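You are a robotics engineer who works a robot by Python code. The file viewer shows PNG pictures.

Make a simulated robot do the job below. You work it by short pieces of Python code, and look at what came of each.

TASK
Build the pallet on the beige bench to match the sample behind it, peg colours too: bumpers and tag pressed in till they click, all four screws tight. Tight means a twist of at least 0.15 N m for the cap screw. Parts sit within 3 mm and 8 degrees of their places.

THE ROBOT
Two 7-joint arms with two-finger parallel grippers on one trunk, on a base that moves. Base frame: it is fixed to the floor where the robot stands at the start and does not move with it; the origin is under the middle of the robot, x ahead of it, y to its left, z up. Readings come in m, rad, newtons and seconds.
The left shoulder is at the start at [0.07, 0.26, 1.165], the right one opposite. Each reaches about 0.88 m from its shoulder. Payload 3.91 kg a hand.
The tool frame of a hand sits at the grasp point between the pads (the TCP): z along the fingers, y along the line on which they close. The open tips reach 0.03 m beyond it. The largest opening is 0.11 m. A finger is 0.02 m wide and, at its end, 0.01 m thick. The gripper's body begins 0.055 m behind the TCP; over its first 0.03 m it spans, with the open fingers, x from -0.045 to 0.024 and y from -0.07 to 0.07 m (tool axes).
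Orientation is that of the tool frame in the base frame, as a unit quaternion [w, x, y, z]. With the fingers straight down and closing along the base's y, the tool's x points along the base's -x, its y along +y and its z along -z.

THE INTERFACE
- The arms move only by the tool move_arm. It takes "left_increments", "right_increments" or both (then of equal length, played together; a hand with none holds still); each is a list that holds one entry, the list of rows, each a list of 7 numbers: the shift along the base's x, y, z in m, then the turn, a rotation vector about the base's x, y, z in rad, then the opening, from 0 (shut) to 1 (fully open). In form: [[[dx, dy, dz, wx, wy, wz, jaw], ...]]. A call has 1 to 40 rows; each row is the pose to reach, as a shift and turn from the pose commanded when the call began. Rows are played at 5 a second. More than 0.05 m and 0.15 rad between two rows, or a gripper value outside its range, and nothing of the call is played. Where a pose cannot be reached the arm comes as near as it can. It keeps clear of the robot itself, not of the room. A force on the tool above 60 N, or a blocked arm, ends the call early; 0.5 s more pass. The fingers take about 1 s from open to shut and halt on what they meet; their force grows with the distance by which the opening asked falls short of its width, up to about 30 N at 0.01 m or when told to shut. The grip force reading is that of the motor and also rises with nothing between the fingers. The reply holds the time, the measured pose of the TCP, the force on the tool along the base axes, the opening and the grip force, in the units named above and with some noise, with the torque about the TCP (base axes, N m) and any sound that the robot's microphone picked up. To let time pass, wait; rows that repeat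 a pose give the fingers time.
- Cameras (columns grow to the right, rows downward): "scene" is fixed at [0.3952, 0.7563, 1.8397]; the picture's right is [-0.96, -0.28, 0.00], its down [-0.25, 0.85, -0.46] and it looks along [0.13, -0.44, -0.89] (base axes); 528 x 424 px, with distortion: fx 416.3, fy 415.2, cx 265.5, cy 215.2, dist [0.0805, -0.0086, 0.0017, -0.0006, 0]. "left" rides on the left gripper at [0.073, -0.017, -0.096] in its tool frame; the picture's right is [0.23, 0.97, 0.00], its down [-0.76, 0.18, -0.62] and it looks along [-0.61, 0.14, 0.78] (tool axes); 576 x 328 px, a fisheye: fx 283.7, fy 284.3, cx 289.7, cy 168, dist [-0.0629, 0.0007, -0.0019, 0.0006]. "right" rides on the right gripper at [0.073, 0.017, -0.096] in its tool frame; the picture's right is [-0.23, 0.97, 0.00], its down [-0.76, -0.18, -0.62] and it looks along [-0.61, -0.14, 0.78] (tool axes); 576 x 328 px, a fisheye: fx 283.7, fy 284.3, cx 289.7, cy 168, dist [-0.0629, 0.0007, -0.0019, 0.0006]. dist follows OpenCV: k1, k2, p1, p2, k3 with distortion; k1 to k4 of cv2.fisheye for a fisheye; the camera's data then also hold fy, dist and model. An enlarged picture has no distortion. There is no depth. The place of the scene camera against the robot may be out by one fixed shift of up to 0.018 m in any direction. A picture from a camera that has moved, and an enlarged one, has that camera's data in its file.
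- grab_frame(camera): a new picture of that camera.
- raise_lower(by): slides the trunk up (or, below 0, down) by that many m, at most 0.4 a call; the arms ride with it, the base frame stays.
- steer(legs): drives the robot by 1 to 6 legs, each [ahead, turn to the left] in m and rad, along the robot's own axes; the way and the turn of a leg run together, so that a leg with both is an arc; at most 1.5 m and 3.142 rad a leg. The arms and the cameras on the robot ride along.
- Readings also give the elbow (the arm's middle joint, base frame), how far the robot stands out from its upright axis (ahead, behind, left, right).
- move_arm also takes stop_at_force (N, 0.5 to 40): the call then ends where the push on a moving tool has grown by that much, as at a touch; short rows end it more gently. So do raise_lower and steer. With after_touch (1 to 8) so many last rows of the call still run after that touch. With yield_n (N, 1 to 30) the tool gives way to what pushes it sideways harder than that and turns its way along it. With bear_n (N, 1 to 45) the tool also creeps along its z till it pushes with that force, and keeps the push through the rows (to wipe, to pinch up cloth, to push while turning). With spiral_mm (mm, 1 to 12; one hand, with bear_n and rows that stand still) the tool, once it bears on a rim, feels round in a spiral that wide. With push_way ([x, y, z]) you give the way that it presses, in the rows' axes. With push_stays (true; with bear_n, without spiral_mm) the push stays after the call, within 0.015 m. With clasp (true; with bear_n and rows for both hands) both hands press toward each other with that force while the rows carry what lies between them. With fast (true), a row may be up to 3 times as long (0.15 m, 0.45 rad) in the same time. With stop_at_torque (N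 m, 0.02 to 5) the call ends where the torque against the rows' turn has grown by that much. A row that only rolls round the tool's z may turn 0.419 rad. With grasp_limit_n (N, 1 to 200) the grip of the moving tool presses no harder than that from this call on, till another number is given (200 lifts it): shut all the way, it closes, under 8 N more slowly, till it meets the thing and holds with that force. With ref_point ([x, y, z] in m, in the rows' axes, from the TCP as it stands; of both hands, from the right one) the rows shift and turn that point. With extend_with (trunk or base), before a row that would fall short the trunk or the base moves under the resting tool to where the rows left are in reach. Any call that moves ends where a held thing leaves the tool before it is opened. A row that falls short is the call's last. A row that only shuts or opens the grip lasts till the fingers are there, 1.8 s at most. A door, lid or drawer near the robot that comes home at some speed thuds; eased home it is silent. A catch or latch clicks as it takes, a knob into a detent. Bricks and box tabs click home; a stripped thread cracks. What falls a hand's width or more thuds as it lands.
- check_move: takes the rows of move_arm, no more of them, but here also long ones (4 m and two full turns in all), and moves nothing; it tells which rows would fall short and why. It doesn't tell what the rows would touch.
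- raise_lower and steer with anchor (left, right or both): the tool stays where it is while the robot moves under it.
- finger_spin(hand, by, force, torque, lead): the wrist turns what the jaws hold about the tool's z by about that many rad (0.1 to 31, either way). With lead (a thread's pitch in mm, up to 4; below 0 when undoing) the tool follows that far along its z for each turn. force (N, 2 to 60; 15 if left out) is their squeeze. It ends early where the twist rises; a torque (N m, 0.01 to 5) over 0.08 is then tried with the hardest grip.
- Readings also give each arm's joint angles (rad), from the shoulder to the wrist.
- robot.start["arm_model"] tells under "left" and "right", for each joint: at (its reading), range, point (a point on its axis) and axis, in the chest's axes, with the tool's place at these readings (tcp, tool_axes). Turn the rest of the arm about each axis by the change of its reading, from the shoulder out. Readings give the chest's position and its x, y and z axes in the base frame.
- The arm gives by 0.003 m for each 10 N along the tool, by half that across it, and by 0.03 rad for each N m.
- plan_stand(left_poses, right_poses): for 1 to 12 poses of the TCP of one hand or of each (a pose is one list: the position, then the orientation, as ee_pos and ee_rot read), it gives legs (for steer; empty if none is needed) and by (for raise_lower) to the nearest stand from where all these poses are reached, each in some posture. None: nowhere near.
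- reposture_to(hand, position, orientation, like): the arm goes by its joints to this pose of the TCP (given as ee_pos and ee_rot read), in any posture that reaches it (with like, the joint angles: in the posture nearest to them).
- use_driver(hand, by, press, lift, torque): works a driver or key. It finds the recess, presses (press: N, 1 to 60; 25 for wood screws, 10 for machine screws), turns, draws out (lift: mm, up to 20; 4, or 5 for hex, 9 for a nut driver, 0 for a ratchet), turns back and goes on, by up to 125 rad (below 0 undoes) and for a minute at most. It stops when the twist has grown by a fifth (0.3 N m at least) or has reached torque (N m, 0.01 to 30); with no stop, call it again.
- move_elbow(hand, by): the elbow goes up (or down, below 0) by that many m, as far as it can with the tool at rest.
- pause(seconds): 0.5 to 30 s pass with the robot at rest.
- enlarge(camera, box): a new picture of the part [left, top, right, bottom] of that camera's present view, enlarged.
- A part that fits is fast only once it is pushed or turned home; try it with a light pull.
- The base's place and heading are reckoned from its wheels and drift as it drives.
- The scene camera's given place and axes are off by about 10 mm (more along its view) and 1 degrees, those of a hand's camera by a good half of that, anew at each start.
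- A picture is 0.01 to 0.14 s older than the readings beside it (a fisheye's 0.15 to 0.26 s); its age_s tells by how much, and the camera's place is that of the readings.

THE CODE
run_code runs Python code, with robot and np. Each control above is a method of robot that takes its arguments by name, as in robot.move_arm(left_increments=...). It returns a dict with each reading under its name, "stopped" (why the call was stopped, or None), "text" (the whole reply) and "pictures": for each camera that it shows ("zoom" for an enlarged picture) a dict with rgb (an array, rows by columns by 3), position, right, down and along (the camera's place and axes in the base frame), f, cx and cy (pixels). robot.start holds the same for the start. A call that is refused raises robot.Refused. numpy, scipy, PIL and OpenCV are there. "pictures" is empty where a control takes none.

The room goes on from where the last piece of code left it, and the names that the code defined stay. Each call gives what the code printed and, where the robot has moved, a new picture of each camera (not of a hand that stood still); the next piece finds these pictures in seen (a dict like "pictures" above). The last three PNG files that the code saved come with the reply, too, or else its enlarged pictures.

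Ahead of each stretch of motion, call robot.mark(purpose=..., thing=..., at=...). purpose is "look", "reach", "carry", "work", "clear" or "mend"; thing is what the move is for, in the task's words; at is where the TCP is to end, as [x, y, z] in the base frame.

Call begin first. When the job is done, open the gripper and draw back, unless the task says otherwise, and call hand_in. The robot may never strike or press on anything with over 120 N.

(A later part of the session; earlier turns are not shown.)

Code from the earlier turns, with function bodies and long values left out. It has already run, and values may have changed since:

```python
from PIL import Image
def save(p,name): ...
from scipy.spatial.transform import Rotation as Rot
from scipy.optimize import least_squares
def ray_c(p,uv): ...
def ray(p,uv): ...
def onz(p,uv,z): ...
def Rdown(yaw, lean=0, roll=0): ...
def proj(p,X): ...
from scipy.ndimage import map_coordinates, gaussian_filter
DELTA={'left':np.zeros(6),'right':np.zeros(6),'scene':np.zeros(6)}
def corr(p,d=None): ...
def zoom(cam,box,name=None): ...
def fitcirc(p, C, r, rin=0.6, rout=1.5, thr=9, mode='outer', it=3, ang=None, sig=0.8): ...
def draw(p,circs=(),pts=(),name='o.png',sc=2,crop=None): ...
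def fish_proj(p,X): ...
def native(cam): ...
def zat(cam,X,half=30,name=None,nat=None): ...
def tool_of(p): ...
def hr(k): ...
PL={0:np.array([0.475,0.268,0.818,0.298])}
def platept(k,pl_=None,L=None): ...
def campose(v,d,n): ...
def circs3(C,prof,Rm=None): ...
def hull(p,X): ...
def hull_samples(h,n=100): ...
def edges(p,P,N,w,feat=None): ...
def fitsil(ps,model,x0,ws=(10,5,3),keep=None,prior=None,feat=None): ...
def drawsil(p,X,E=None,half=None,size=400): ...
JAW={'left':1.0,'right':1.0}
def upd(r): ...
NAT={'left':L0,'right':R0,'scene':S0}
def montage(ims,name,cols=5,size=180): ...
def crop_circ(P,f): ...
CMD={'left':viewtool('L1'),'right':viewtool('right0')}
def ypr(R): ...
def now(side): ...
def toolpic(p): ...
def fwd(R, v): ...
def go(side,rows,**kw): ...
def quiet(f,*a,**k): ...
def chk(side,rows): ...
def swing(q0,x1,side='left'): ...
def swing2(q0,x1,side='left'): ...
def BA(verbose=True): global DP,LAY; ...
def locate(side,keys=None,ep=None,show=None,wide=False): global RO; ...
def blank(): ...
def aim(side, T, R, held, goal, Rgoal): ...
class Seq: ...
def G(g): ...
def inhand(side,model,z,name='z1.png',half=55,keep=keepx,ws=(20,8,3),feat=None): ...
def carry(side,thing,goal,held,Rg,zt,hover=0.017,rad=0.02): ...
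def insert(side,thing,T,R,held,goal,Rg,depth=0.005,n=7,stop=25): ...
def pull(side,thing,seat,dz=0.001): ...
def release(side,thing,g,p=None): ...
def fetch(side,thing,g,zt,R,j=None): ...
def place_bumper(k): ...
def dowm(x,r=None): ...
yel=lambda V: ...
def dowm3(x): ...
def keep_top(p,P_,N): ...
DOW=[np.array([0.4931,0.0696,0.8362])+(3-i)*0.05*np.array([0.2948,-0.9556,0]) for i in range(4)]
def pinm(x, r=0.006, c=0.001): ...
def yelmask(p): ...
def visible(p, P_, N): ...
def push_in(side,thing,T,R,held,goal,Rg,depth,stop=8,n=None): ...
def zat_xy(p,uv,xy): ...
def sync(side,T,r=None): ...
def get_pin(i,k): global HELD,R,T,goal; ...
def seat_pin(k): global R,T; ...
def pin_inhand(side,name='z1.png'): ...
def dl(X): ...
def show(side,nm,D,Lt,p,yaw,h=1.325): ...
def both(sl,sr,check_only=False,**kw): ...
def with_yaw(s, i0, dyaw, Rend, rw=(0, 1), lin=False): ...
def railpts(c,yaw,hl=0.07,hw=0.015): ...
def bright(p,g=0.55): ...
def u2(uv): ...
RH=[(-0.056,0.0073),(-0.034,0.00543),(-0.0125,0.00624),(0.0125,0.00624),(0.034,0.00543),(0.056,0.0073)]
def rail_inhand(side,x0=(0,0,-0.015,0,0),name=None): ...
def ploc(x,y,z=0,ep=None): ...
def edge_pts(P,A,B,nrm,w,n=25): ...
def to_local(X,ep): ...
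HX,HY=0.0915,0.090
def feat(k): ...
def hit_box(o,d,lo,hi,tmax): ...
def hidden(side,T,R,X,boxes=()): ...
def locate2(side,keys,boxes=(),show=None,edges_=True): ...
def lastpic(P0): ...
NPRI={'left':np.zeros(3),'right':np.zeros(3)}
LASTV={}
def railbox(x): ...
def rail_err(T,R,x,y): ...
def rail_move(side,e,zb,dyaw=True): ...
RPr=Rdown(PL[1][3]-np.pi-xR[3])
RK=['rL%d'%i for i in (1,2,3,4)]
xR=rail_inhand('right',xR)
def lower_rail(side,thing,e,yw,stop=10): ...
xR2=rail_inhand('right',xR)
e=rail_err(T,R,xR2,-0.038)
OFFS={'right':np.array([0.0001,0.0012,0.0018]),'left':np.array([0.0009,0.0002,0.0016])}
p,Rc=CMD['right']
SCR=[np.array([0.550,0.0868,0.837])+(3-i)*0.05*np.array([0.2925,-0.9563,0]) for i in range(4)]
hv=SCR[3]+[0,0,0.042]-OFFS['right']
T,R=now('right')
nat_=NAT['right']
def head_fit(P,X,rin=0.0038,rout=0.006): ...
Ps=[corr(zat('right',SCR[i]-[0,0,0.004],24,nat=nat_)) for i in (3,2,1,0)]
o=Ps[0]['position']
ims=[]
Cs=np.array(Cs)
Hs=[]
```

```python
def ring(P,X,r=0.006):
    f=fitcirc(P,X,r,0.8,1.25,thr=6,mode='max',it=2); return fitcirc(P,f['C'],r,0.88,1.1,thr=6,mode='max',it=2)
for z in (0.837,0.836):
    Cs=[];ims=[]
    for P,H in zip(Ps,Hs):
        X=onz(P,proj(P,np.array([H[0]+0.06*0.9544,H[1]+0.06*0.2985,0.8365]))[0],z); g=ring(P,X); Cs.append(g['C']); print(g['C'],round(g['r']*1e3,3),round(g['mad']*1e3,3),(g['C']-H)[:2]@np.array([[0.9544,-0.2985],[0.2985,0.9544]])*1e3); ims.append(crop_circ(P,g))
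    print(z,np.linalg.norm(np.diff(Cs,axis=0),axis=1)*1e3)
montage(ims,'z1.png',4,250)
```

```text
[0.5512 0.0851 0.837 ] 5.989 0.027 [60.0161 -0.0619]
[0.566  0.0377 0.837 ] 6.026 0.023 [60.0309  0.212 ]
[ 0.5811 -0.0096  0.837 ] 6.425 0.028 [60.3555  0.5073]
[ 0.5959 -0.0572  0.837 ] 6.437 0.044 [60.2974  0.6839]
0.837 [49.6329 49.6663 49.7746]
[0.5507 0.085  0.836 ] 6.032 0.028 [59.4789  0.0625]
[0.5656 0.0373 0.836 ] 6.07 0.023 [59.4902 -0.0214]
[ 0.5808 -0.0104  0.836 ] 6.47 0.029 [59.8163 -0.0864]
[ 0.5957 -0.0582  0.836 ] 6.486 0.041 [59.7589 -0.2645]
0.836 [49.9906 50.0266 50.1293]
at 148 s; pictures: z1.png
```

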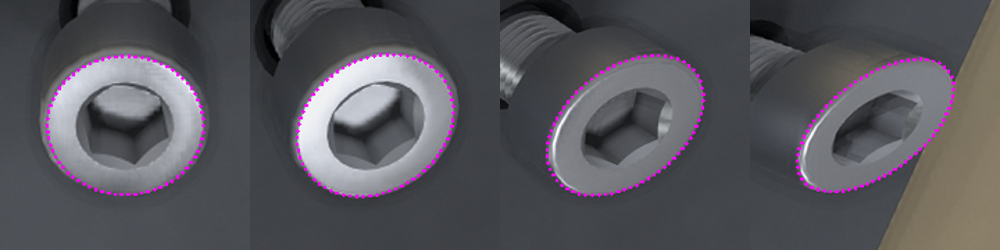

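```python
dC=CMD['right'][0]-T    # commanded minus this picture's frame
SCRC=[np.array([x_,y_,0.836])+dC for x_,y_ in ((0.5955,-0.0581),(0.5806,-0.0104),(0.5656,0.0373),(0.5507,0.0850))]
g=SCRC[3]+[0,0,0.0252]
robot.mark(purpose='reach',thing='cap screw',at=g.tolist())
r=Seq('right').path([g+[0,0,0.01],g],rad=0.004,n=3).row(j=0).go()
assert 0.010<r['right_finger_gap']<0.014
SH_={'FL':ploc(0.034,0.038,0.02),'NL':ploc(-0.034,0.038,0.02),'FR':ploc(0.034,-0.038,0.02),'NR':ploc(-0.034,-0.038,0.02)}
tg=SH_['FL']+[0,0,0.0252+0.036+0.008]-OFFS['right']
robot.mark(purpose='carry',thing='cap screw',at=tg.tolist())
r=Seq('right').arc(tg,0.925,RPr,rad=0.02).row().row().go(); print(r['right_joint angles'])
RK=['r%s%d'%(a,i) for a in 'LR' for i in (1,2,3,4)]
T,R=locate2('right',RK,show='z2.png')
Pz=zat('right',T+fwd(R,[0,0,-0.048]),45,'z1.png',nat=NAT['right'])
```

```text
right t 150.1 pos [0.5522, 0.0864, 0.8619] ypr [-2.8383 -0.0017 -0.0023] F [0.0, -0.4, 0.1] T [0.03, -0.03, 0.01] gap 0.0115 30.5 stop None ["right joints allow a turn about the tool's z of: [2.618, -3.316]"]
right t 153.0 pos [0.4953, 0.3144, 0.9067] ypr [-2.8383 -0.0017 -0.0023] F [0.0, -0.1, -0.7] T [-0.01, 0.0, -0.03] gap 0.0115 30.7 stop None ["right joints allow a turn about the tool's z of: [2.793, -3.665]"]
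[1.442, -0.108, -1.944, 1.447, -1.196, -0.08, 0.342]
right holes ['rR1', 'rR2', 'rR3', 'rR4'] res 2.92 edges [((0, 1), 0.3), ((0, -1), -0.1), ((1, 1), 0.5), ((1, 1), 0.0), ((1, -1), 0.1), ((1, -1), -0.1), ((1, -1), -0.2)]
  true [0.4956 0.314  0.909 ] [-2.8374  0.0009 -0.0079] n [ 0.0498  1.068   1.4141  8.1308 -2.9912 -0.6207] sd [0.246  0.256  0.1892 2.0776 2.2154 1.6027] true-cmd [0.3615 1.6061 2.6445]
at 153 s; pictures: scene, right, z2.png, z1.png
```

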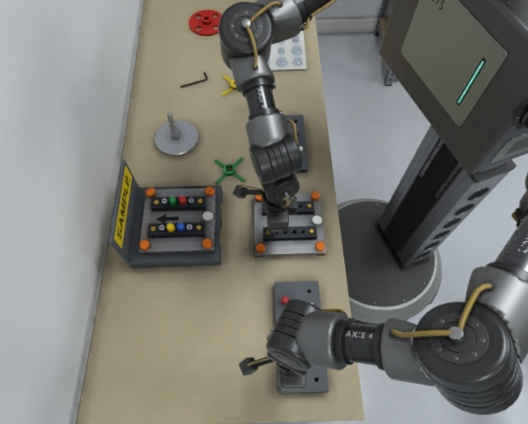

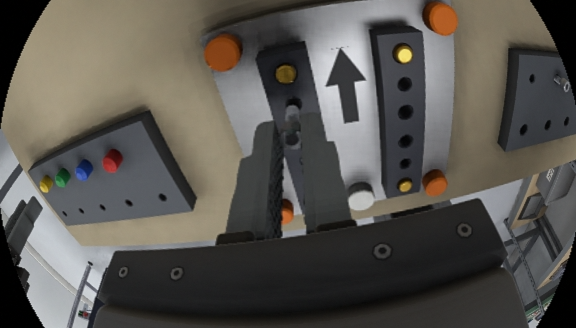

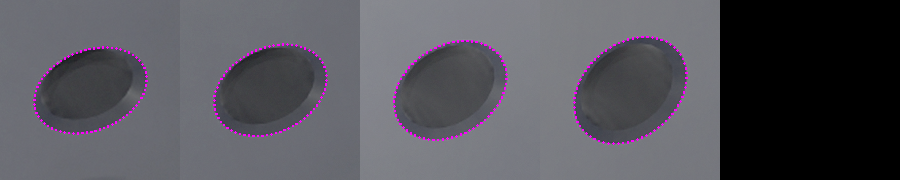

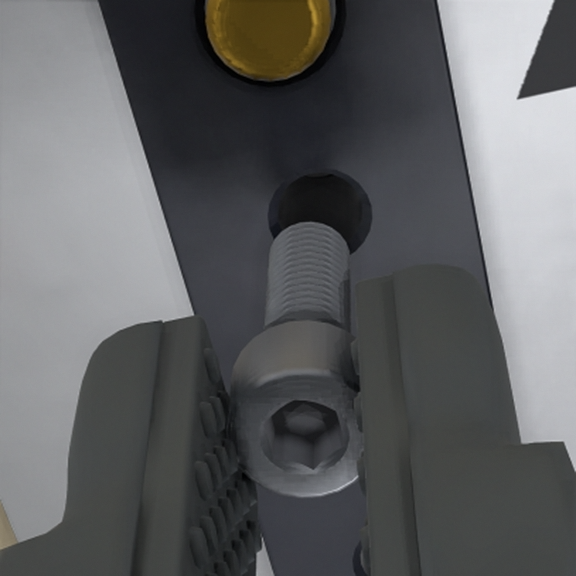

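```python
def headm(x): return circs3(x[:3],[(0.0062,-0.008),(0.0065,-0.0077),(0.0065,-0.0005),(0.006,0)])
def shankm(x,L): return circs3(x[:3],[(0.0032,-L),(0.004,-L+0.0008),(0.004,-0.008)])
Pt=toolpic(Pz)
for zt in (-0.0245,-0.0252,-0.026):
    y,m,data=fitsil([bright(Pt)],lambda y:headm([y[0],y[1],zt]),[0,0],ws=(14,6,3),keep=visible)
    ktip=lambda p,P_,N:(P_[:,1]<proj(p,np.array([y[0],y[1],zt-0.020]))[0,1])&visible(p,P_,N)
    w,m2,d2=fitsil([bright(Pt)],lambda w:shankm([y[0],w[0],zt],w[1]),[0,0.034],ws=(14,6,3),keep=ktip)
    f=fitcirc(bright(Pt),[y[0],y[1],zt],0.00375,0.85,1.15,thr=3,mode='outer')
    print(zt,y*1e3,round(m,2),w*1e3,round(m2,2),f['C']*1e3,f['r']*1e3,f['mad']*1e3)
    if zt==-0.0252: im=[drawsil(bright(Pt),headm([*y,zt]),size=500,half=130),drawsil(bright(Pt),shankm([y[0],w[0],zt],w[1]),size=500,half=130)]
Pw=bright(lastpic(Pz)); X=SH_['FL']
f=fitcirc(Pw,X,0.00543,0.8,1.25,thr=1.5,sig=1.3,it=1); f=fitcirc(Pw,f['C'],0.00543,0.88,1.12,thr=1.5,sig=1.3); print((f['C']-X)*1e3,f['r'],f['mad'])
im.append(drawsil(Pw,circs3(f['C'],[(f['r'],0)]),size=500,half=130)); montage(im,'z1.png',3,500)
print('hole in tool frame',(f['C']-T)@R.as_matrix()@np.diag([-1,1,-1.])*1e3)
```

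```text
-0.0245 [ 0.2068 -0.0325] 0.55 [ 0.5424 32.3864] 0.34 [  0.1564   0.5821 -24.5   ] 4.468272596621152 0.11660192393749078
-0.0252 [ 0.5543 -0.1054] 0.27 [ 0.4611 32.433 ] 0.37 [  0.7167   0.2479 -25.2   ] 4.258848050041328 0.09415681427635356
-0.026 [ 0.9674 -0.1938] 0.18 [ 0.3591 32.5312] 0.41 [  1.1375   0.3148 -26.    ] 4.467571953061175 0.1362900789109861
[-0.8894  0.4892  0.    ] 0.005975267183980048 0.00018784871924880375
hole in tool frame [  1.133    0.1267 -70.0447]
at 153 s; pictures: z1.png
```

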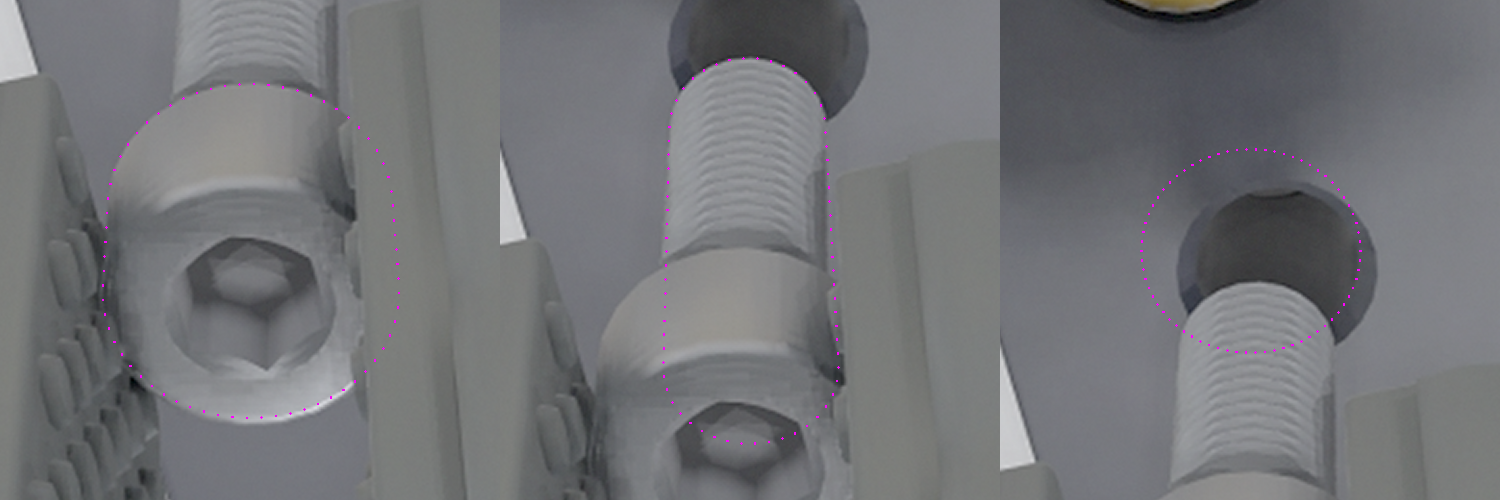

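```python
f=ring(Pw,onz(Pw,(320,215),X[2]),0.00543) if False else fitcirc(Pw,onz(Pw,(320,215),X[2]),0.00543,0.88,1.12,thr=3,sig=1.2)
print((f['C']-X)*1e3,f['r'],f['mad'],'local',to_local(f['C'],1)*1e3); print('hole in tool frame',(f['C']-T)@R.as_matrix()@np.diag([-1,1,-1.])*1e3)
W=bright(lastpic(zoom('right',[190,0,470,235])),0.7)
pts=[ploc(a*HX,b*HY) for a in (-1,1) for b in (-1,1)]+[ploc(a*0.0695,y+b*0.016,0.02) for a in (-1,1) for b in (-1,1) for y in (-0.038,0.038)]
draw(W,[(ploc(a,y,0.02),r_) for a,r_ in RH for y in (-0.038,0.038)],pts,name='z1.png',sc=2)
```

```text
[-1.9816 -1.0283  0.    ] 0.0054833131463059405 2.3894527120082824e-05 local [[31.8044 37.5956]]
hole in tool frame [  2.6296   1.2473 -70.0346]
at 153 s; pictures: z1.png
```

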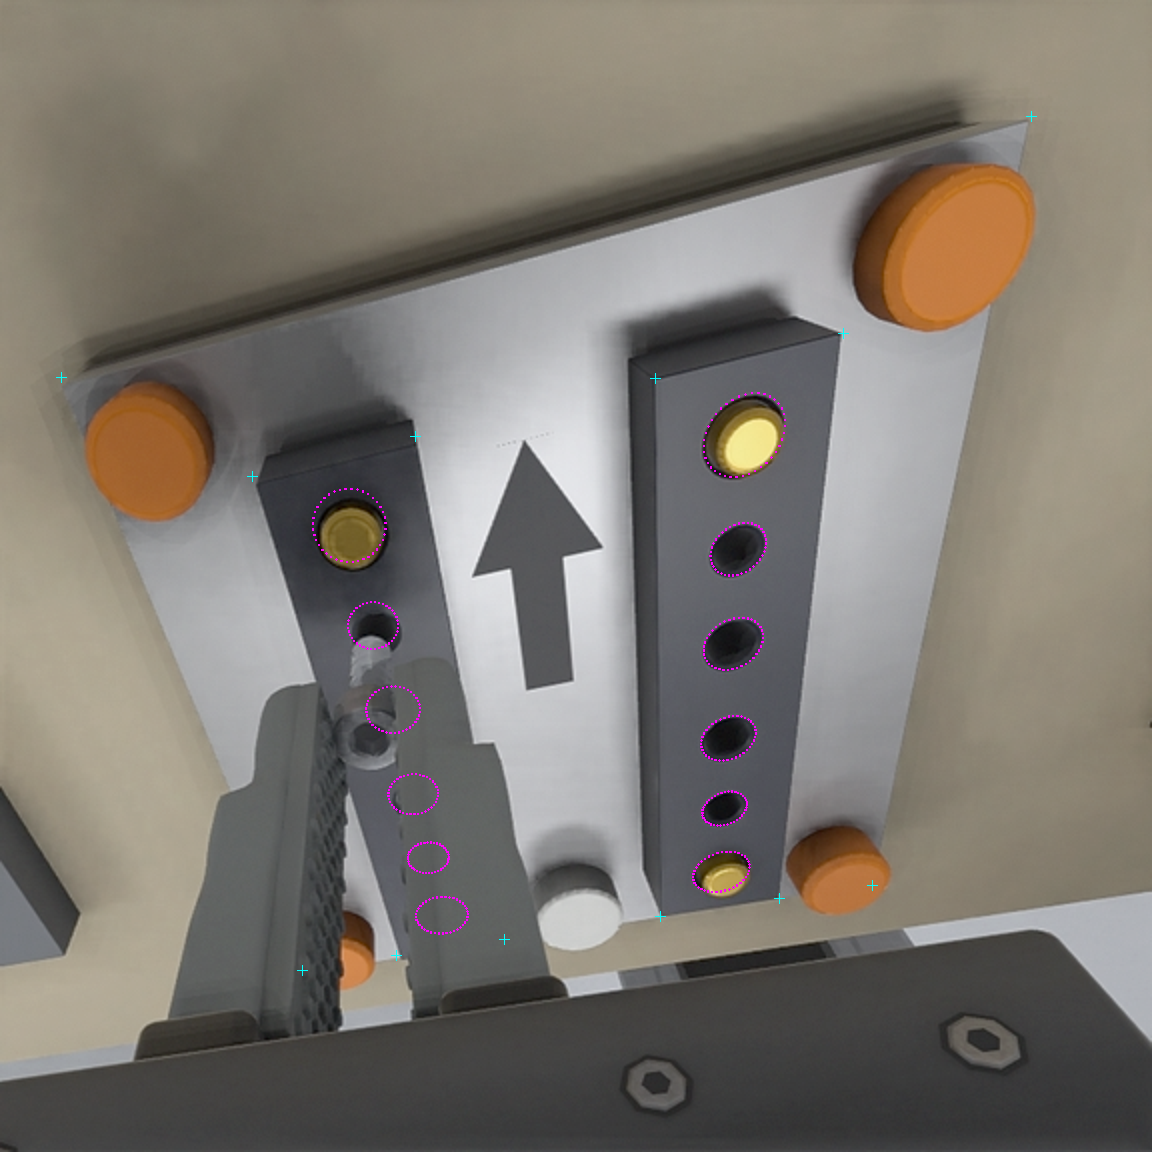

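```python
RO_={'L':np.array([-0.0004,-0.0002,0.001]),'R':np.array([0.0005,0.0003,-0.001])}   # rail offsets on the plate: dx, dy, yaw
RL2,RW2=0.0695,0.016
def rpt(s,a,b=0,z=0.02,ro=None):
    o=(RO_ if ro is None else ro)[s]; return ploc(a+o[0]-b*o[2],(0.038 if s=='L' else -0.038)+b+o[1]+a*o[2],z)
def bumpm2(C): return circs3(C,[(0.0115,0),(0.012,0.0006),(0.012,0.012),(0.010,0.014)])
orange=lambda V:(V[...,:1]-V[...,2:3])/(V.sum(-1,keepdims=True)+30)*400
FILLED=set()
def locate3(side,boxes=(),show=None,fit_rails=False,verbose=True):
    nat=native(side); NAT[side]=nat; T0,R0_=tool_of(nat); v=dict(cam=side,T=T0,R=R0_); Rr=Rot.from_matrix(R0_); nc=corr(nat); oc=nc['position']
    def pic(P0,n):
        o,R=campose(v,DELTA[side],n); d=dict(P0); d.update(position=o,right=R[:,0],down=R[:,1],along=R[:,2]); return d
    def inview(X):
        uv=fish_proj(nc,X); return (uv[:,0]>45)&(uv[:,0]<535)&(uv[:,1]>6)&(uv[:,1]<240)
    def prep(P0,g=0.6):
        P0=bright(P0,g); P0['sm']=gaussian_filter(P0['rgb'].astype(float),(1.2,1.2,0)); return P0
    Z=[]; ES=[]; BS=[]
    for s in 'LR':
        for i in (1,2,3,4):
            if (s,i) in FILLED: continue
            a,r_=RH[i]; ring_=circs3(rpt(s,a),[(r_,0)])
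            if inview(ring_).mean()<0.9 or hidden(side,T0,Rr,ring_,boxes).mean()>0.35: continue
            Z.append((s,a,r_,prep(zat(side,ring_,20,nat=nat),0.55)))
        # rail top edges that stand against the plate (facing away from the camera)
        for b in (-1,1):
            if (to_local(oc,max(PL))[0][1]-((0.038 if s=='L' else -0.038)+b*RW2))*b>-0.004: continue
            for a0 in (-0.066,-0.022,0.024):
                aa=a0+np.linspace(0,0.042,10); X=np.array([rpt(s,a,b*RW2) for a in aa]); ok=inview(X)&~hidden(side,T0,Rr,X,boxes)
                if ok.sum()>=5: ES.append((s,aa[ok],b,prep(zat(side,X[ok],14,nat=nat))))
    for k in ('bFL','bFR','bNL','bNR'):
        X=circs3(platept(k),[(0.012,0.002),(0.012,0.013)])
        if inview(X).mean()<0.9 or hidden(side,T0,Rr,X,boxes).mean()>0.15: continue
        P0=zat(side,X,12,nat=nat); P0['sm']=gaussian_filter(P0['rgb'].astype(float),(1,1,0)); BS.append((k,P0))
    x=np.r_[NPRI[side],0,0,0,RO_['L'],RO_['R']]; xp=x.copy(); sr=np.r_[0.0006,0.0006,0.006] if fit_rails else np.r_[0.00015,0.00015,0.002]
    sig=np.r_[[0.003]*3,0.0025,0.0025,0.008,sr,sr]
    for ps,wmm in enumerate((0.003,0.0012,0.0006)):
        n=x[:6]; ro={'L':x[6:9],'R':x[9:12]}; ho=[]; eo=[]; bo=[]; ims=[]
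        for k,P0 in BS:
            P=pic(P0,n); X=bumpm2(platept(k)); Pp,N=hull_samples(hull(P,X),60); w=max(4,wmm*P['f']/((platept(k)-P['position'])@P['along']))
            E,ok=edges(P,Pp,N,w,orange); bo.append((k,P0,E[ok],N[ok]))
            if ps==2: ims.append(drawsil(P,X,size=180))
        if ps>0 or len(BS)<2:
            for s,a,r_,P0 in Z:
                P=pic(P0,n); X=rpt(s,a,ro=ro)
                for rin,rout in ((0.85,1.17),(0.7,1.35),(0.55,1.6)):
                    f=fitcirc(P,X,r_,rin,rout,thr=1.5,it=1,sig=1.5)
                    if f and np.linalg.norm(f['C']-X)<0.004: f=fitcirc(P,f['C'],r_,0.88,1.12,thr=1.5,it=2,sig=1.5)
                    if f and f['mad']<0.00007 and abs(f['r']/r_-1)<0.025 and len(f['pts'])>45: ho.append((s,a,ray_c(P0,f['uv']))); ims+=[crop_circ(P,f)] if ps==2 else []; break
            for s,aa,b,P0 in ES:
                P=pic(P0,n); X=np.array([rpt(s,a,b*RW2,ro=ro) for a in aa]); uv=proj(P,X); tt=uv[-1]-uv[0]; N=np.tile(np.array([tt[1],-tt[0]])/np.linalg.norm(tt),(len(aa),1))
                w=max(4,wmm*P['f']/((X.mean(0)-P['position'])@P['along'])); E,ok=edges(P,uv,N,w)
                if ok.sum()>=4: eo.append((s,b,np.array([ray_c(P0,e) for e in E[ok]])))
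        def f_(x,parts=False):
            o,R=campose(v,DELTA[side],x[:6]); ro={'L':x[6:9],'R':x[9:12]}; r1=[];r2=[];r3=[]
            for s,a,d in ho: c=(rpt(s,a,ro=ro)-o)@R; r1.append((c/np.linalg.norm(c)-d)/0.0004)
            for s,b,D in eo:
                A=rpt(s,-0.06,b*RW2,ro=ro); m=np.cross(A-o,rpt(s,0.06,b*RW2,ro=ro)-A); m/=np.linalg.norm(m); r2.append(D@(m@R)/0.002)
            for k,P0,E,N in bo:
                c=(bumpm2(platept(k))-o)@R; uv=P0['f']*c[:,:2]/c[:,2:]+[P0['cx'],P0['cy']]
                r3.append(((uv@N.T).max(0)-(E*N).sum(1))/P0['f']*(c[0,2]/np.linalg.norm(c[0]))**1.5/0.003)
            return (r1,r2,r3) if parts else np.concatenate(r1+r2+r3+[(x-xp)/sig])
        s_=least_squares(f_,x,x_scale=1e-3,loss='soft_l1',f_scale=1.0); x=s_.x
    r1,r2,r3=f_(x,True); n=x[:6]; T=T0+n[:3]; R=Rot.from_rotvec(n[3:])*Rr; sd=np.sqrt(np.diag(np.linalg.pinv(s_.jac.T@s_.jac)))
    if verbose:
        print(side,'holes',[(h[0],h[1],round(float(np.linalg.norm(r)),1)) for h,r in zip(ho,r1)],'edges',[(e[0],e[1],round(float(np.median(r)),1)) for e,r in zip(eo,r2)],'bumpers',[(b[0],round(float(np.median(r)),2),round(float(np.median(np.abs(r))),2)) for b,r in zip(bo,r3)])
        print('  rails',x[6:]*1e3,'sd',sd[6:]*1e3)
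    print('  true',T,ypr(R),'n',n*1e3,'sd',sd[:6]*1e3,'true-cmd',(T-CMD[side][0])*1e3)
    if fit_rails: RO_.update(L=x[6:9].copy(),R=x[9:12].copy())
    if show and ims: montage(ims,show,6)
    LASTV[side]=(v,n); return T,R
SCREWBOX=[((-0.008,-0.008,-0.036),(0.008,0.008,-0.02)),((-0.005,-0.005,-0.059),(0.005,0.005,-0.02))]
T,R=locate3('right',SCREWBOX,show='z1.png',fit_rails=True)
def intool(T,R,X): return (X-T)@R.as_matrix()@np.diag([-1,1,-1.])
print('hole in tool',intool(T,R,rpt('L',0.034))*1e3)
Pw=bright(lastpic(Pz)); f=fitcirc(Pw,onz(Pw,(320,215),X[2]),0.00543,0.88,1.12,thr=3,sig=1.2); print(intool(T,R,f['C'])*1e3,f['r'])
```

```text
right holes [('R', -0.034, 0.3), ('R', -0.0125, 0.4), ('R', 0.0125, 0.5), ('R', 0.034, 0.5)] edges [('L', 1, 0.0), ('L', 1, -0.0), ('R', -1, -0.3), ('R', -1, -0.3), ('R', -1, -0.3)] bumpers [('bFL', 0.02, 0.05), ('bNR', 0.01, 0.08)]
  rails [-0.3998 -0.3248  1.4619  0.3031  0.5536 -1.076 ] sd [0.6    0.1456 2.2734 0.1866 0.1846 2.1137]
  true [0.4967 0.3152 0.9081] [-2.8429 -0.0034 -0.0006] n [ 1.1342  2.2584  0.5568 -0.0481 -1.052  -6.0855] sd [0.2043 0.2653 0.3415 2.2247 2.355  1.1263] true-cmd [1.4459 2.7965 1.7872]
hole in tool [  1.9181   1.4484 -69.1933]
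[  2.2399   1.3234 -69.1945] 0.0054606309973792636
at 153 s; pictures: z1.png
```

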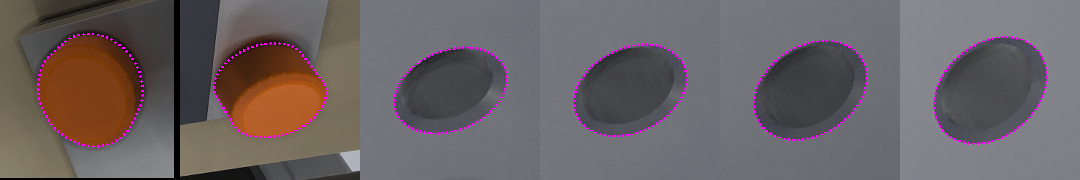

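```python
RO_['L'][0]=-0.0006
HELD=np.array([0.00055,0.0003,-0.0582]); goal=f['C'].copy(); print((T+fwd(R,HELD)-goal)*1e3)
def lower(side,thing,T,R,held,goal,depth,stop,purpose='work',step=0.004):
    p0=CMD[side][0]; tg=p0+goal-(T+fwd(R,held)); end=tg-[0,0,depth]
    robot.mark(purpose=purpose,thing=thing,at=end.tolist())
    n=int(np.ceil((p0[2]-end[2])/step)); s=Seq(side)
    for i in range(1,n+1): s.row([tg[0],tg[1],p0[2]+(end[2]-p0[2])*i/n])
    return s.go(stop_at_force=stop)
r=lower('right','cap screw',T,R,HELD,goal,0.026,5,step=0.003)
NPRI['right']=np.array([0.001,0.001,0.0008])
T,R=locate3('right',SCREWBOX); print('tip',(T+fwd(R,HELD)-goal)*1e3)
Pz=zat('right',T+fwd(R,[0,0,-0.034]),42,nat=NAT['right']); save(bright(Pz,0.7),'z1.png')
```

```text
[ 1.3522  1.4798 10.9893]
right t 156.1 pos [0.4944, 0.3142, 0.8754] ypr [-2.8406  0.0006 -0.004 ] F [2.0, 0.2, 0.0] T [0.05, -0.06, 0.0] gap 0.0115 29.9 stop stopped in row 13 (right hand): the force on the tool changed by as much as was asked; the commanded pose now lies on the row's line, as far along as the tool got ["right joints allow a turn about the tool's z of: [2.793, -3.665]", "stopped in row 13 (right hand): the force on the tool changed by as much as was asked; the commanded pose now lies on the row's line, as far along as the tool got"]
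right holes [('R', -0.034, 0.2), ('R', -0.0125, 0.4), ('R', 0.0125, 0.5), ('R', 0.034, 0.5)] edges [('L', 1, 0.0), ('R', -1, -0.3), ('R', -1, -0.4), ('R', -1, -0.3)] bumpers [('bFL', 0.02, 0.06), ('bFR', -0.02, 0.06)]
  rails [-0.6    -0.3275  1.4217  0.2654  0.5906 -0.7963] sd [0.15   0.1204 1.7782 0.0984 0.0998 1.3161]
  true [0.4955 0.3138 0.8762] [-2.8437 -0.0021 -0.0001] n [-0.0606  2.7087  0.2044 -0.4773 -0.3479 -5.0055] sd [0.1199 0.1545 0.1746 2.0371 1.4836 0.9636] true-cmd [1.6011 2.9008 6.8591]
tip [  0.2408   0.0972 -20.9289]
at 156 s; pictures: scene, right, z1.png
```

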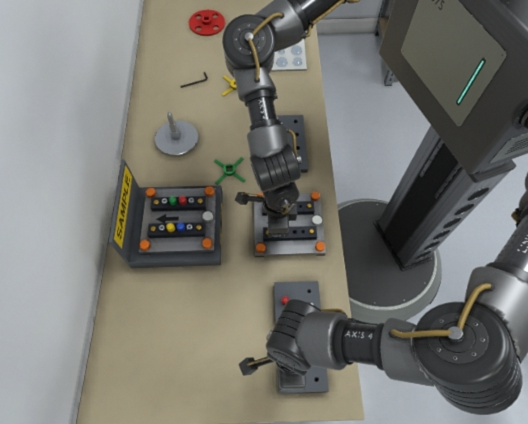

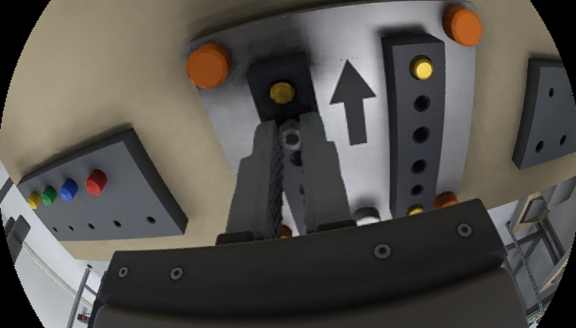

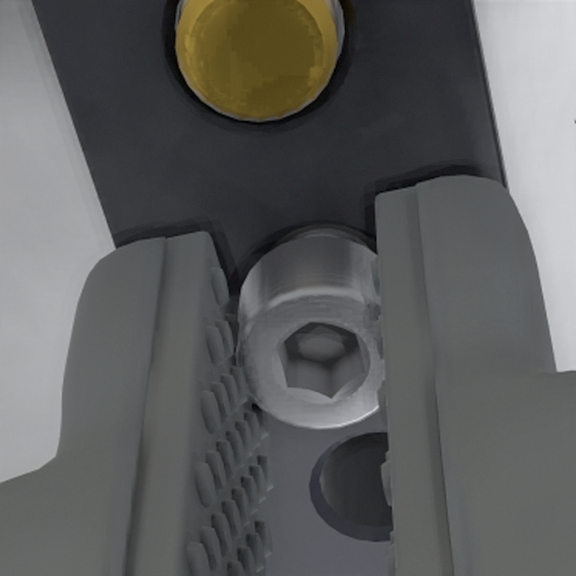

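```python
p,Rc=CMD['right']; CMD['right']=(np.array([p[0],p[1],T[2]-0.0018]),Rc)
robot.mark(purpose='work',thing='cap screw',at=(T-[0,0,0.00125]).tolist())
r=upd(robot.finger_spin(hand='right',by=6.28,force=15,lead=1.25)); print(r['text']); JAW['right']=r['right_finger_gap']/0.11
```

```text
time: 180.3
left_ee_pos: [0.3843, 0.6221, 0.8969]
left_ee_rot: [0.0, 0.989, 0.149, -0.003]
left_contact_force: [0.9, -0.3, 0.0]
left_mean force: [-0.1, 0.21, 0.02]
left_torque: [-0.01, 0.0, 0.06]
left_finger_gap: 0.0341
left_finger_force: 0.0
left_joint angles: [1.545, 0.595, -2.162, 1.414, -0.972, 0.07, -1.08]
left_elbow: [0.1885, 0.6145, 1.2935]
right_ee_pos: [0.4945, 0.3143, 0.8749]
right_ee_rot: [0.0, 0.988, 0.153, -0.006]
right_contact_force: [-0.4, 0.3, -0.1]
right_mean force: [-0.15, -0.39, 0.0]
right_torque: [0.0, 0.02, -0.04]
right_finger_gap: 0.0197
right_finger_force: 0.0
right_joint angles: [1.314, -0.094, -1.854, 1.351, -1.258, -0.183, 0.225]
right_elbow: [0.6079, 0.121, 1.2169]
trunk travel left (down, up): [-0.83, 0.11]
robot x, y, heading: [0.15, 0.0135, 0.655]
stands out: [0.656, 0.284, 0.535, 0.323]
chest position: [0.1487, 0.0167, 1.3187]
chest axes: [[0.7938, 0.6082, -0.0002], [-0.6082, 0.7938, -0.0002], [0.0, 0.0003, 1.0]]
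fingers rolled: 6.283
strokes: 4
at 180 s; pictures: scene, right
```

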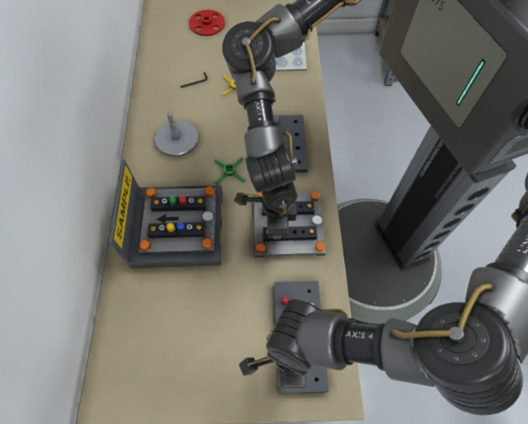

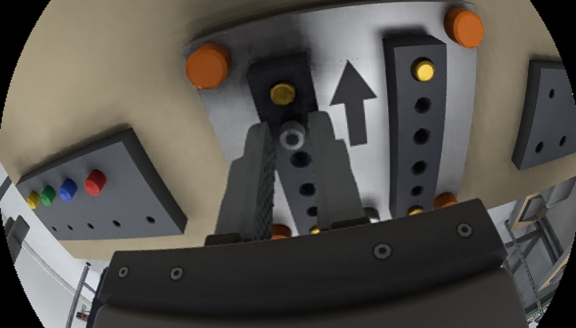

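```python
def head_state(side,T,R,s,a,name='z1.png',z0=0.011):
    X=rpt(s,a); Pz=zat(side,X+[0,0,z0-0.003],34,nat=NAT[side]); Pw=bright(lastpic(Pz),0.7)
    hm=lambda y:headm([y[0],y[1],y[2]])
    def vis(p,P_,N):
        d=np.array([ray(p,uv)[1] for uv in P_+N*4]); Xs=p['position']+d*((X[2]+z0-0.003-p['position'][2])/d[:,2:]); return ~hidden(side,T,R,Xs)
    y,m,data=fitsil([Pw],hm,X+[0,0,z0],ws=(22,8,3),keep=vis,prior=lambda y:(y[:2]-X[:2])/0.00005*0+[0,0])
    o=Pw['position']; d=y-o; t=((X[:2]-o[:2])@d[:2])/(d[:2]@d[:2]); yy=o+d*t
    print('head free',to_local(y,max(PL))[0]*1e3,round((y[2]-X[2])*1e3,2),'res',round(m,2),'| on axis: top above rail %.2f'%((yy[2]-X[2])*1e3),'side',np.round((yy-X)[:2]*1e3,2),'| tips above rail %.2f'%((T[2]-0.03-X[2])*1e3),'axis off',np.round(intool(T,R,X)[:2]*1e3,2))
    if name: Image.fromarray(drawsil(Pw,hm(y),size=500,half=170)).save(name)
    return yy[2]-X[2]
T,R=locate3('right'); head_state('right',T,R,'L',0.034)
```

```text
right holes [('L', 0.0125, 0.9), ('R', -0.034, 0.4), ('R', -0.0125, 0.4), ('R', 0.0125, 0.3), ('R', 0.034, 0.6)] edges [('L', 1, 0.2), ('L', 1, 0.3), ('R', -1, -0.3), ('R', -1, -0.4), ('R', -1, -0.3)] bumpers [('bFL', 0.06, 0.09), ('bFR', -0.0, 0.09)]
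  rails [-0.6781 -0.2897  1.3192  0.3178  0.5625 -0.8588] sd [0.1154 0.0936 1.5599 0.0937 0.0918 1.3218]
  true [0.496  0.314  0.8751] [-2.8392 -0.0128 -0.001 ] n [ 1.128   1.8751  1.1558 -1.1233  0.2092 -5.3992] sd [0.1186 0.1446 0.1606 1.9928 1.4263 0.947 ] true-cmd [2.1681 3.1316 0.7103]
head free [34.763  37.8819] 12.86 res 0.25 | on axis: top above rail 10.89 side [-0.04  0.43] | tips above rail 6.18 axis off [0.96 0.53]
at 180 s; pictures: z1.png
```

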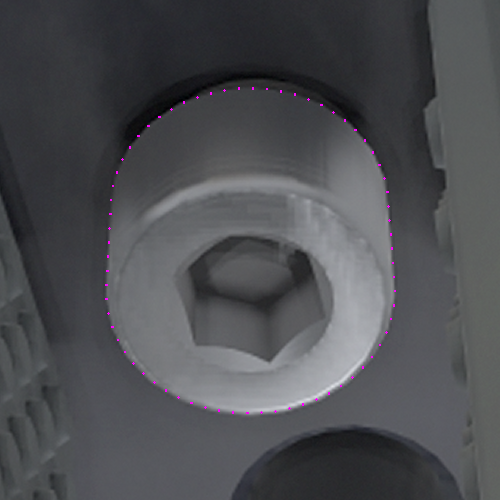

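```python
Pbefore=bright(toolpic(Pz),0.7); Pafter=bright(toolpic(zat('right',T+fwd(R,[0,0,-0.03]),42,nat=NAT['right'])),0.7)
tb=lambda p,P_,N:np.abs(N@np.array([np.cos(-0.14),np.sin(-0.14)]))<0.6
out=[]
for P_,Tt,Rt in ((Pbefore,np.array([0.4955,0.3138,0.8762]),Rot.from_euler('ZYX',[-2.8437,-0.0021,-0.0001])*Rdown(0)),(Pafter,T,R)):
    y,m,_=fitsil([P_],lambda y:headm(y),[0.0005,0,-0.0252],ws=(16,6,3),keep=tb); Xw=Tt+fwd(Rt,y)
    y2,m2,_=fitsil([P_],lambda y:headm([y[0],y[1],-0.0252]),[0.0005,0],ws=(16,6,3),keep=tb); X2=Tt+fwd(Rt,[*y2,-0.0252])
    print(y*1e3,m,to_local(Xw,1)*1e3,(Xw[2]-0.8389)*1e3,'| fixed z',y2*1e3,to_local(X2,1)*1e3,(X2[2]-0.8389)*1e3)
    out.append(drawsil(P_,headm([0.0005,0,-0.0252]),size=600,half=170))
Image.fromarray(np.hstack(out)).save('z1.png')
```

```text
[ -0.5947   0.1478 -23.2777] 0.2213796045512879 [[34.7898 37.9956]] 14.021058262245422 | fixed z [ 0.5627 -0.323 ] [[33.6278 38.465 ]] 12.101269621135224
[ -0.4172   0.3439 -23.1501] 0.26744846835933345 [[34.9393 37.9031]] 13.03688060055197 | fixed z [0.9803 0.0372] [[33.5139 38.2034]] 11.005365512512189
at 180 s; pictures: z1.png
```

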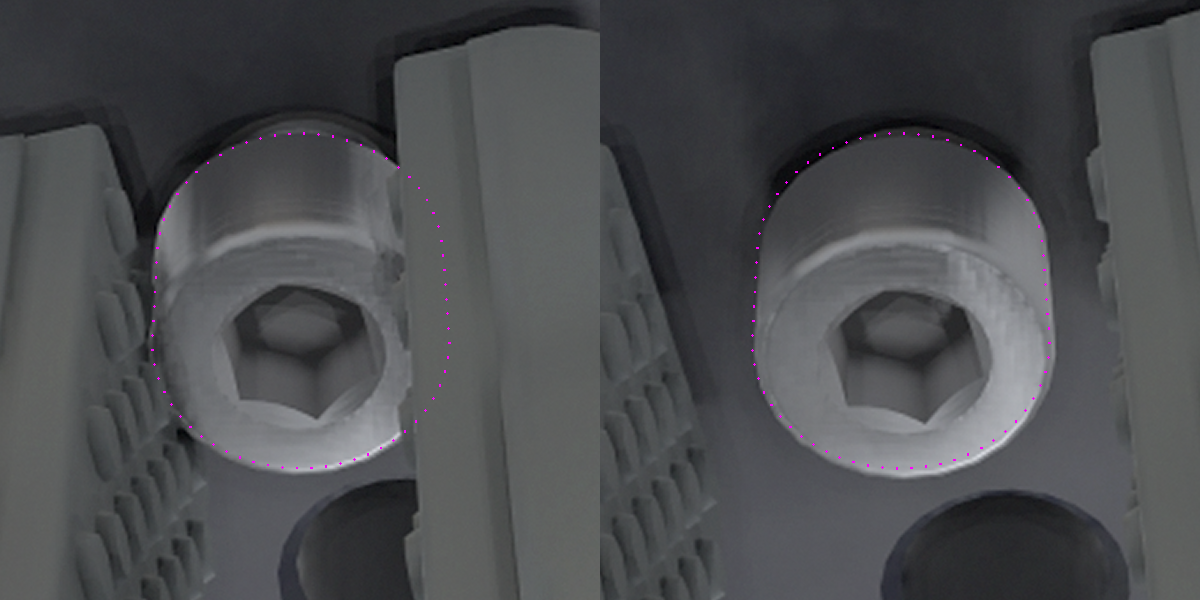

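```python
CMD['right']=(T.copy(),R)
d=fwd(R,[0.0007,0.0001,0]); d[2]=0
robot.mark(purpose='work',thing='cap screw',at=(T+d-[0,0,0.002]).tolist())
r=Seq('right').row(T+d,Rot.from_euler('ZYX',[ypr(R)[0],-0.004,0])*Rdown(0)).go()
r=upd(robot.finger_spin(hand='right',by=24,force=15,lead=0.7,torque=0.22)); print(r['text']); JAW['right']=r['right_finger_gap']/0.11
T,R=locate3('right'); head_state('right',T,R,'L',0.034,z0=0.008)
```

```text
right t 180.8 pos [0.4937, 0.3124, 0.8743] ypr [-2.8363 -0.004  -0.0006] F [-0.7, 0.5, 0.4] T [0.02, -0.01, 0.01] gap 0.0197 0.1 stop None ["right joints allow a turn about the tool's z of: [2.793, -3.665]"]
time: 255.2
left_ee_pos: [0.3843, 0.6221, 0.8969]
left_ee_rot: [0.0, 0.989, 0.149, -0.003]
left_contact_force: [-0.2, -1.1, 0.0]
left_mean force: [0.12, -0.09, 0.06]
left_torque: [0.0, 0.01, 0.01]
left_finger_gap: 0.0341
left_finger_force: 0.1
left_joint angles: [1.545, 0.595, -2.162, 1.414, -0.972, 0.07, -1.08]
left_elbow: [0.1885, 0.6145, 1.2935]
right_ee_pos: [0.4942, 0.3134, 0.8744]
right_ee_rot: [0.003, -0.521, 0.854, 0.001]
right_contact_force: [1.2, -0.1, 0.5]
right_mean force: [0.04, -0.37, -0.01]
right_torque: [-0.01, -0.04, -0.02]
right_finger_gap: 0.0205
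right_finger_force: 0.1
right_joint angles: [1.15, -0.072, -1.566, 1.29, -1.478, -0.417, 2.47]
right_elbow: [0.5981, 0.1052, 1.1635]
trunk travel left (down, up): [-0.829, 0.111]
robot x, y, heading: [0.15, 0.0135, 0.655]
stands out: [0.656, 0.284, 0.535, 0.323]
chest position: [0.1487, 0.0167, 1.3187]
chest axes: [[0.7938, 0.6082, -0.0002], [-0.6082, 0.7938, -0.0002], [0.0, 0.0002, 1.0]]
fingers rolled: 21.066
strokes: 9
stopped: the twist at the wrist rose to the torque asked for
right holes [('L', -0.034, 0.4), ('L', -0.0125, 1.1), ('L', 0.0125, 1.3), ('R', 0.0125, 0.8), ('R', 0.034, 0.4)] edges [('L', 1, 0.5), ('L', 1, 0.4), ('L', 1, 0.1), ('R', -1, -0.5)] bumpers [('bFR', -0.04, 0.09)]
  rails [-0.1485  0.3689  8.8084  0.2155  0.377   0.0416] sd [0.312  0.2814 3.0051 0.147  0.1951 2.1016]
  true [0.4948 0.3137 0.874 ] [ 1.0922 -0.0064 -0.0011] n [ 0.1431  0.6139  0.9561 -0.7845 -0.2031 -2.4691] sd [0.3195 0.247  0.225  2.3515 1.9793 2.561 ] true-cmd [-0.6134 -0.0462 -1.1143]
head free [33.3988 37.9074] 8.41 res 0.27 | on axis: top above rail 8.57 side [-0.12  0.1 ] | tips above rail 5.07 axis off [-0.68 -0.25]
at 255 s; pictures: scene, right, z1.png
```

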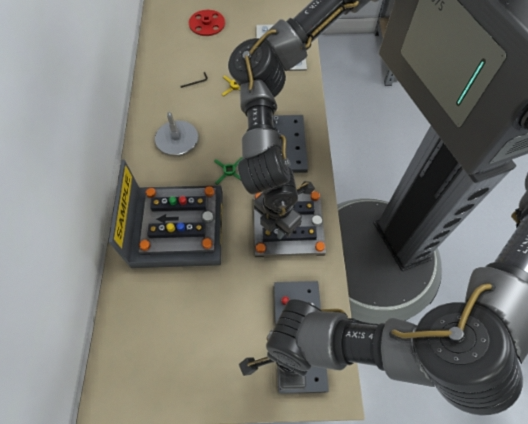

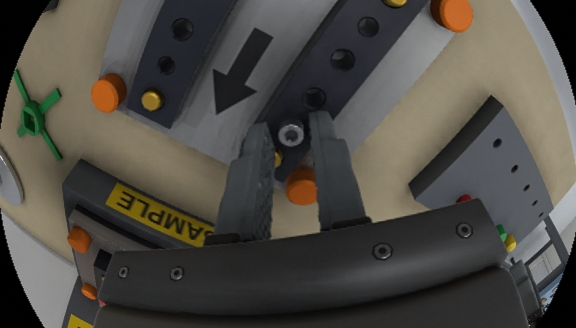

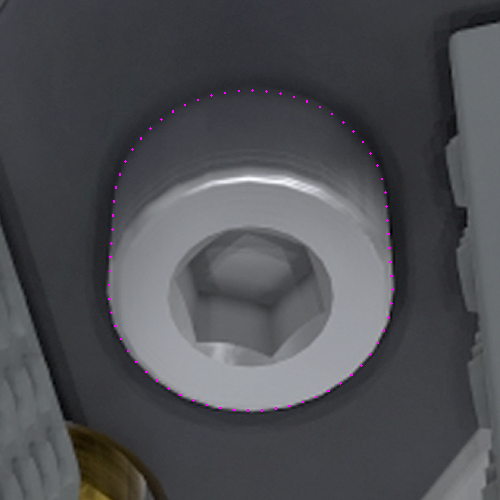

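```python
FILLED.add(('L',4))
PL[1]=PL[1]+np.array([-0.0007,-0.0010,-0.0007,0.0045]); NPRI['right']=np.zeros(3); NPRI['left']=np.array([0.0005,-0.0008,-0.0009])
RPr=Rdown(PL[1][3]-np.pi)
T,R=locate3('right',verbose=False); CMD['right']=(T.copy(),Rdown(ypr(R)[0]))
SCRW=[np.array([x_,y_,0.836]) for x_,y_ in ((0.5955,-0.0581),(0.5806,-0.0104),(0.5656,0.0373),(0.5507,0.0850))]
TRH=[np.array([x_,y_,0.8168]) for x_,y_ in ((0.5385,-0.0760),(0.5235,-0.0283),(0.5087,0.0195),(0.4937,0.0672))]
def to_screw(i):
    hv=SCRW[i]+[0,0,0.041]; robot.mark(purpose='reach',thing='cap screw',at=(hv-[0,0,0.016]).tolist())
    s=Seq('right'); dy=(ypr(RPr)[0]-ypr(s.R0)[0]+0.5)%(2*np.pi)-0.5; n=max(10,int(np.ceil(abs(dy)/0.143/0.85/0.9)))
    s.arc(hv,0.897,None,G(0.028),rad=0.02,n=n,jw=(0.2,1)); with_yaw(s,0,dy,None,rw=(0.1,1),lin=True); r=s.row().row().go(); print(r['right_joint angles'],r['right_elbow'])
def see_screw(i):
    T,R=now('right'); nat_=NAT['right']; Hs=[]; ims=[]; idx=[]
    for j in range(4):
        X=TRH[j]
        if hidden('right',T,R,circs3(X,[(0.0077,0)])).mean()>0.3: continue
        P=bright(corr(zat('right',X,24,nat=nat_))); f=fitcirc(P,X,0.0077,0.55,1.45,thr=4,it=1); f=f and fitcirc(P,f['C'],0.0077,0.85,1.15,thr=4)
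        if f and f['mad']<0.00008 and abs(f['r']/0.00772-1)<0.03: Hs.append(f['C']); idx.append(j); ims.append(crop_circ(P,f))
    o=P['position']; sc=0.05*(idx[-1]-idx[0])/np.linalg.norm(Hs[-1]-Hs[0]); Hs=[o+(H-o)*sc for H in Hs]
    dT=np.mean([H-TRH[j] for H,j in zip(Hs,idx)],0); X=SCRW[i]+dT
    P=corr(zat('right',X-[0,0,0.004],24,nat=nat_)); g=ring(P,X); ims.append(crop_circ(P,g)); montage(ims,'z1.png',5,200)
    print('tray holes',idx,'shift',dT*1e3,'ring-model',(g['C']-X)*1e3,round(g['r']*1e3,2),round(g['mad']*1e3,3))
    return T,(g['C'] if g['mad']<0.00006 and np.linalg.norm(g['C']-X)<0.001 else X)
to_screw(2); T,Xs=see_screw(2); print((Xs-T)*1e3)
```

```text
true [0.4939 0.3129 0.8732] [ 1.0959 -0.0063 -0.0014] n [-0.7071 -0.2258  0.2111 -1.0064 -0.4543  1.2524] sd [0.3201 0.2308 0.2351 2.4351 1.9824 2.4533] true-cmd [-1.4636 -0.886  -1.8594]
right t 260.1 pos [0.5654, 0.0376, 0.8777] ypr [-2.8406 -0.0102  0.0005] F [-0.1, -0.4, -0.1] T [0.0, -0.04, 0.01] gap 0.0277 0.2 stop None ["right joints allow a turn about the tool's z of: [2.618, -3.316]"]
[1.426, 0.564, -2.171, 2.178, -1.049, -0.466, 0.304] [0.7336, -0.095, 1.2516]
right now [0.5674 0.0374 0.8773] [-2.8384 -0.0078  0.001 ] minus cmd [1.7609 0.0698 0.2541] [-3.2858  7.1521  2.2461]
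tray holes [0, 2] shift [ 0.2823  0.8539 -0.1378] ring-model [-0.1118  0.0917  0.    ] 6.05 0.024
[ -1.5904   0.8757 -41.3918]
at 260 s; pictures: scene, right, z1.png
```

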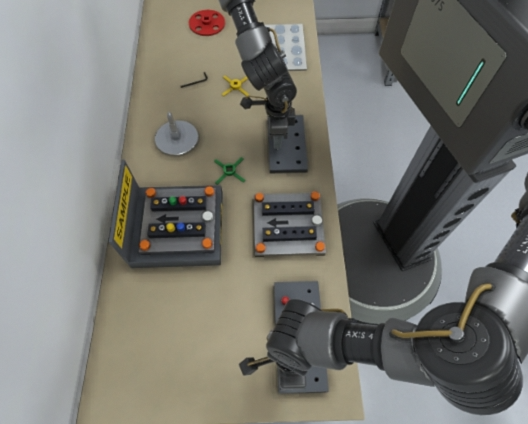

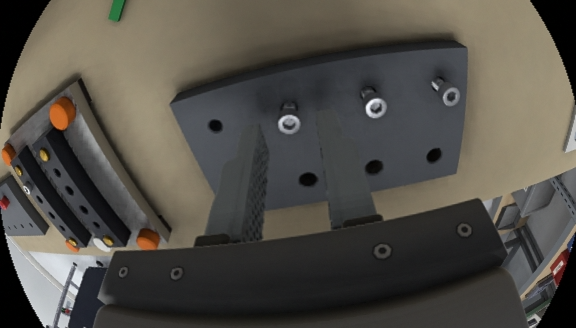

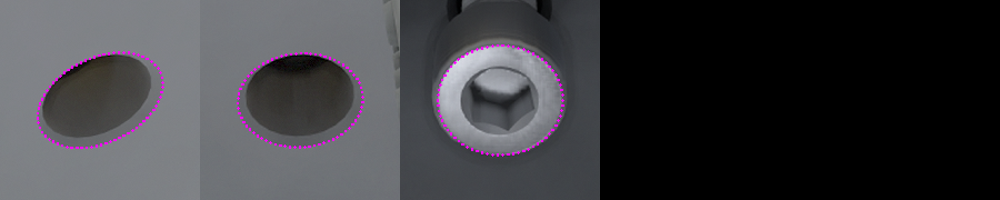

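```python
def grip_screw(T,Xs):
    Rm=Rot.from_matrix(tool_of(NAT['right'])[1]); a=ypr(Rm); p,Rc=CMD['right']
    Rn=Rot.from_euler('ZYX',[a[0],0.25*a[1],0.25*a[2]])*Rdown(0)*Rm.inv()*Rc
    g=p+Xs+[0,0,0.0252]-T; robot.mark(purpose='reach',thing='cap screw',at=g.tolist())
    r=Seq('right').path([g+[0,0,0.01],g],Rn,rad=0.004,n=3).row(j=0).go(); assert 0.010<r['right_finger_gap']<0.014
    CMD['right']=(CMD['right'][0],RPr)
def screw_inhand(name='z1.png'):
    n=NAT['right']; T_,R_=tool_of(n); Pz=zat('right',T_+fwd(Rot.from_matrix(R_),[0,0,-0.048]),45,nat=n); Pt=bright(toolpic(Pz)); zt=-0.0252
    y,m,data=fitsil([Pt],lambda y:headm([y[0],y[1],zt]),[0,0],ws=(16,6,3),keep=visible)
    ktip=lambda p,P_,N:(P_[:,1]<proj(p,np.array([y[0],y[1],zt-0.020]))[0,1])&visible(p,P_,N)
    w,m2,d2=fitsil([Pt],lambda w:shankm([y[0],w[0],zt],w[1]),[0,0.0325],ws=(16,6,3),keep=ktip)
    print('head',y*1e3,round(m,2),'tip y, length',w*1e3,round(m2,2))
    # a shorter or longer look of the shank means a tilt about the closing axis
    tipx=y[0]-(w[1]-0.03243)*0.47
    return np.array([(y[0]+2*tipx)/3,(y[1]+2*w[0])/3,-0.0582]),Pz,[drawsil(Pt,headm([*y,zt]),size=400,half=130),drawsil(Pt,shankm([y[0],w[0],zt],w[1]),size=400,half=130)]
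def see_hole(Pz,X,r_):
    Pw=bright(lastpic(Pz)); best_=None
    for dx in (0,-0.0007,0.0007):
        for dy in (0,-0.0007,0.0007):
            f=fitcirc(Pw,X+[dx,dy,0],r_,0.88,1.12,thr=3,sig=1.2)
            if f and abs(f['r']/r_-1)<0.025 and f['mad']<0.00006: best_=f; break
        if best_: break
    if best_ is None: print('hole not fitted'); return X,drawsil(Pw,circs3(X,[(r_,0)]),size=400,half=130)
    print('hole-model',(f['C']-X)*1e3,round(f['r']*1e3,2),round(f['mad']*1e3,3)); return f['C'],drawsil(Pw,circs3(f['C'],[(f['r'],0)]),size=400,half=130)
def carry_screw(s,a):
    global T,R,HELD,goal
    tg=rpt(s,a)+[0,0,0.0582+0.010]; robot.mark(purpose='carry',thing='cap screw',at=tg.tolist())
    r=Seq('right').arc(tg,0.925,None,rad=0.02).row().row().go(); print(r['right_joint angles'])
    T,R=locate3('right',SCREWBOX,fit_rails=False); HELD,Pz,ims=screw_inhand(); goal,im=see_hole(Pz,rpt(s,a),0.00545); montage(ims+[im],'z1.png',3,400)
    print('tip',(T+fwd(R,HELD)-goal)*1e3)
RO_['L']=np.array([-0.0003,-0.0001,0.001])
grip_screw(T,Xs); carry_screw('L',-0.034)
```

```text
right t 261.8 pos [0.5649, 0.038, 0.8608] ypr [-2.8386  0.0017  0.0023] F [-0.2, 0.3, 0.4] T [-0.04, 0.03, -0.03] gap 0.0117 29.9 stop None ["right joints allow a turn about the tool's z of: [2.618, -3.316]"]
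right t 265.1 pos [0.43, 0.2932, 0.9059] ypr [-2.8386  0.0006 -0.004 ] F [-0.4, 0.7, -0.3] T [-0.01, 0.0, 0.01] gap 0.0117 30.0 stop None ["right joints allow a turn about the tool's z of: [2.443, -3.84]"]
[1.468, -0.192, -2.007, 1.623, -1.157, -0.126, 0.595]
right holes [('L', -0.0125, 0.5), ('L', 0.0125, 2.3), ('R', -0.034, 1.0), ('R', -0.0125, 1.3)] edges [('L', 1, 0.3), ('R', -1, -0.4), ('R', -1, -0.4)] bumpers [('bNR', 0.06, 0.07)]
  rails [-0.0618  0.0832  2.0729  0.1889  0.4712 -0.6786] sd [0.2545 0.2169 2.2516 0.1435 0.1376 1.816 ]
  true [0.4296 0.2921 0.9068] [-2.8398 -0.0022 -0.004 ] n [ 0.009   0.4631 -0.2065  1.3626 -0.1266  0.2028] sd [0.3028 0.2898 0.3974 2.3993 2.3188 1.9204] true-cmd [ 0.4071 -0.1686  0.4291]
head [-0.348  -0.2402] 0.43 tip y, length [-0.3161 32.121 ] 0.15
hole-model [0.3539 0.1467 0.    ] 5.44 0.028
tip [ 0.0146  0.2209 10.4304]
at 265 s; pictures: scene, right, z1.png
```

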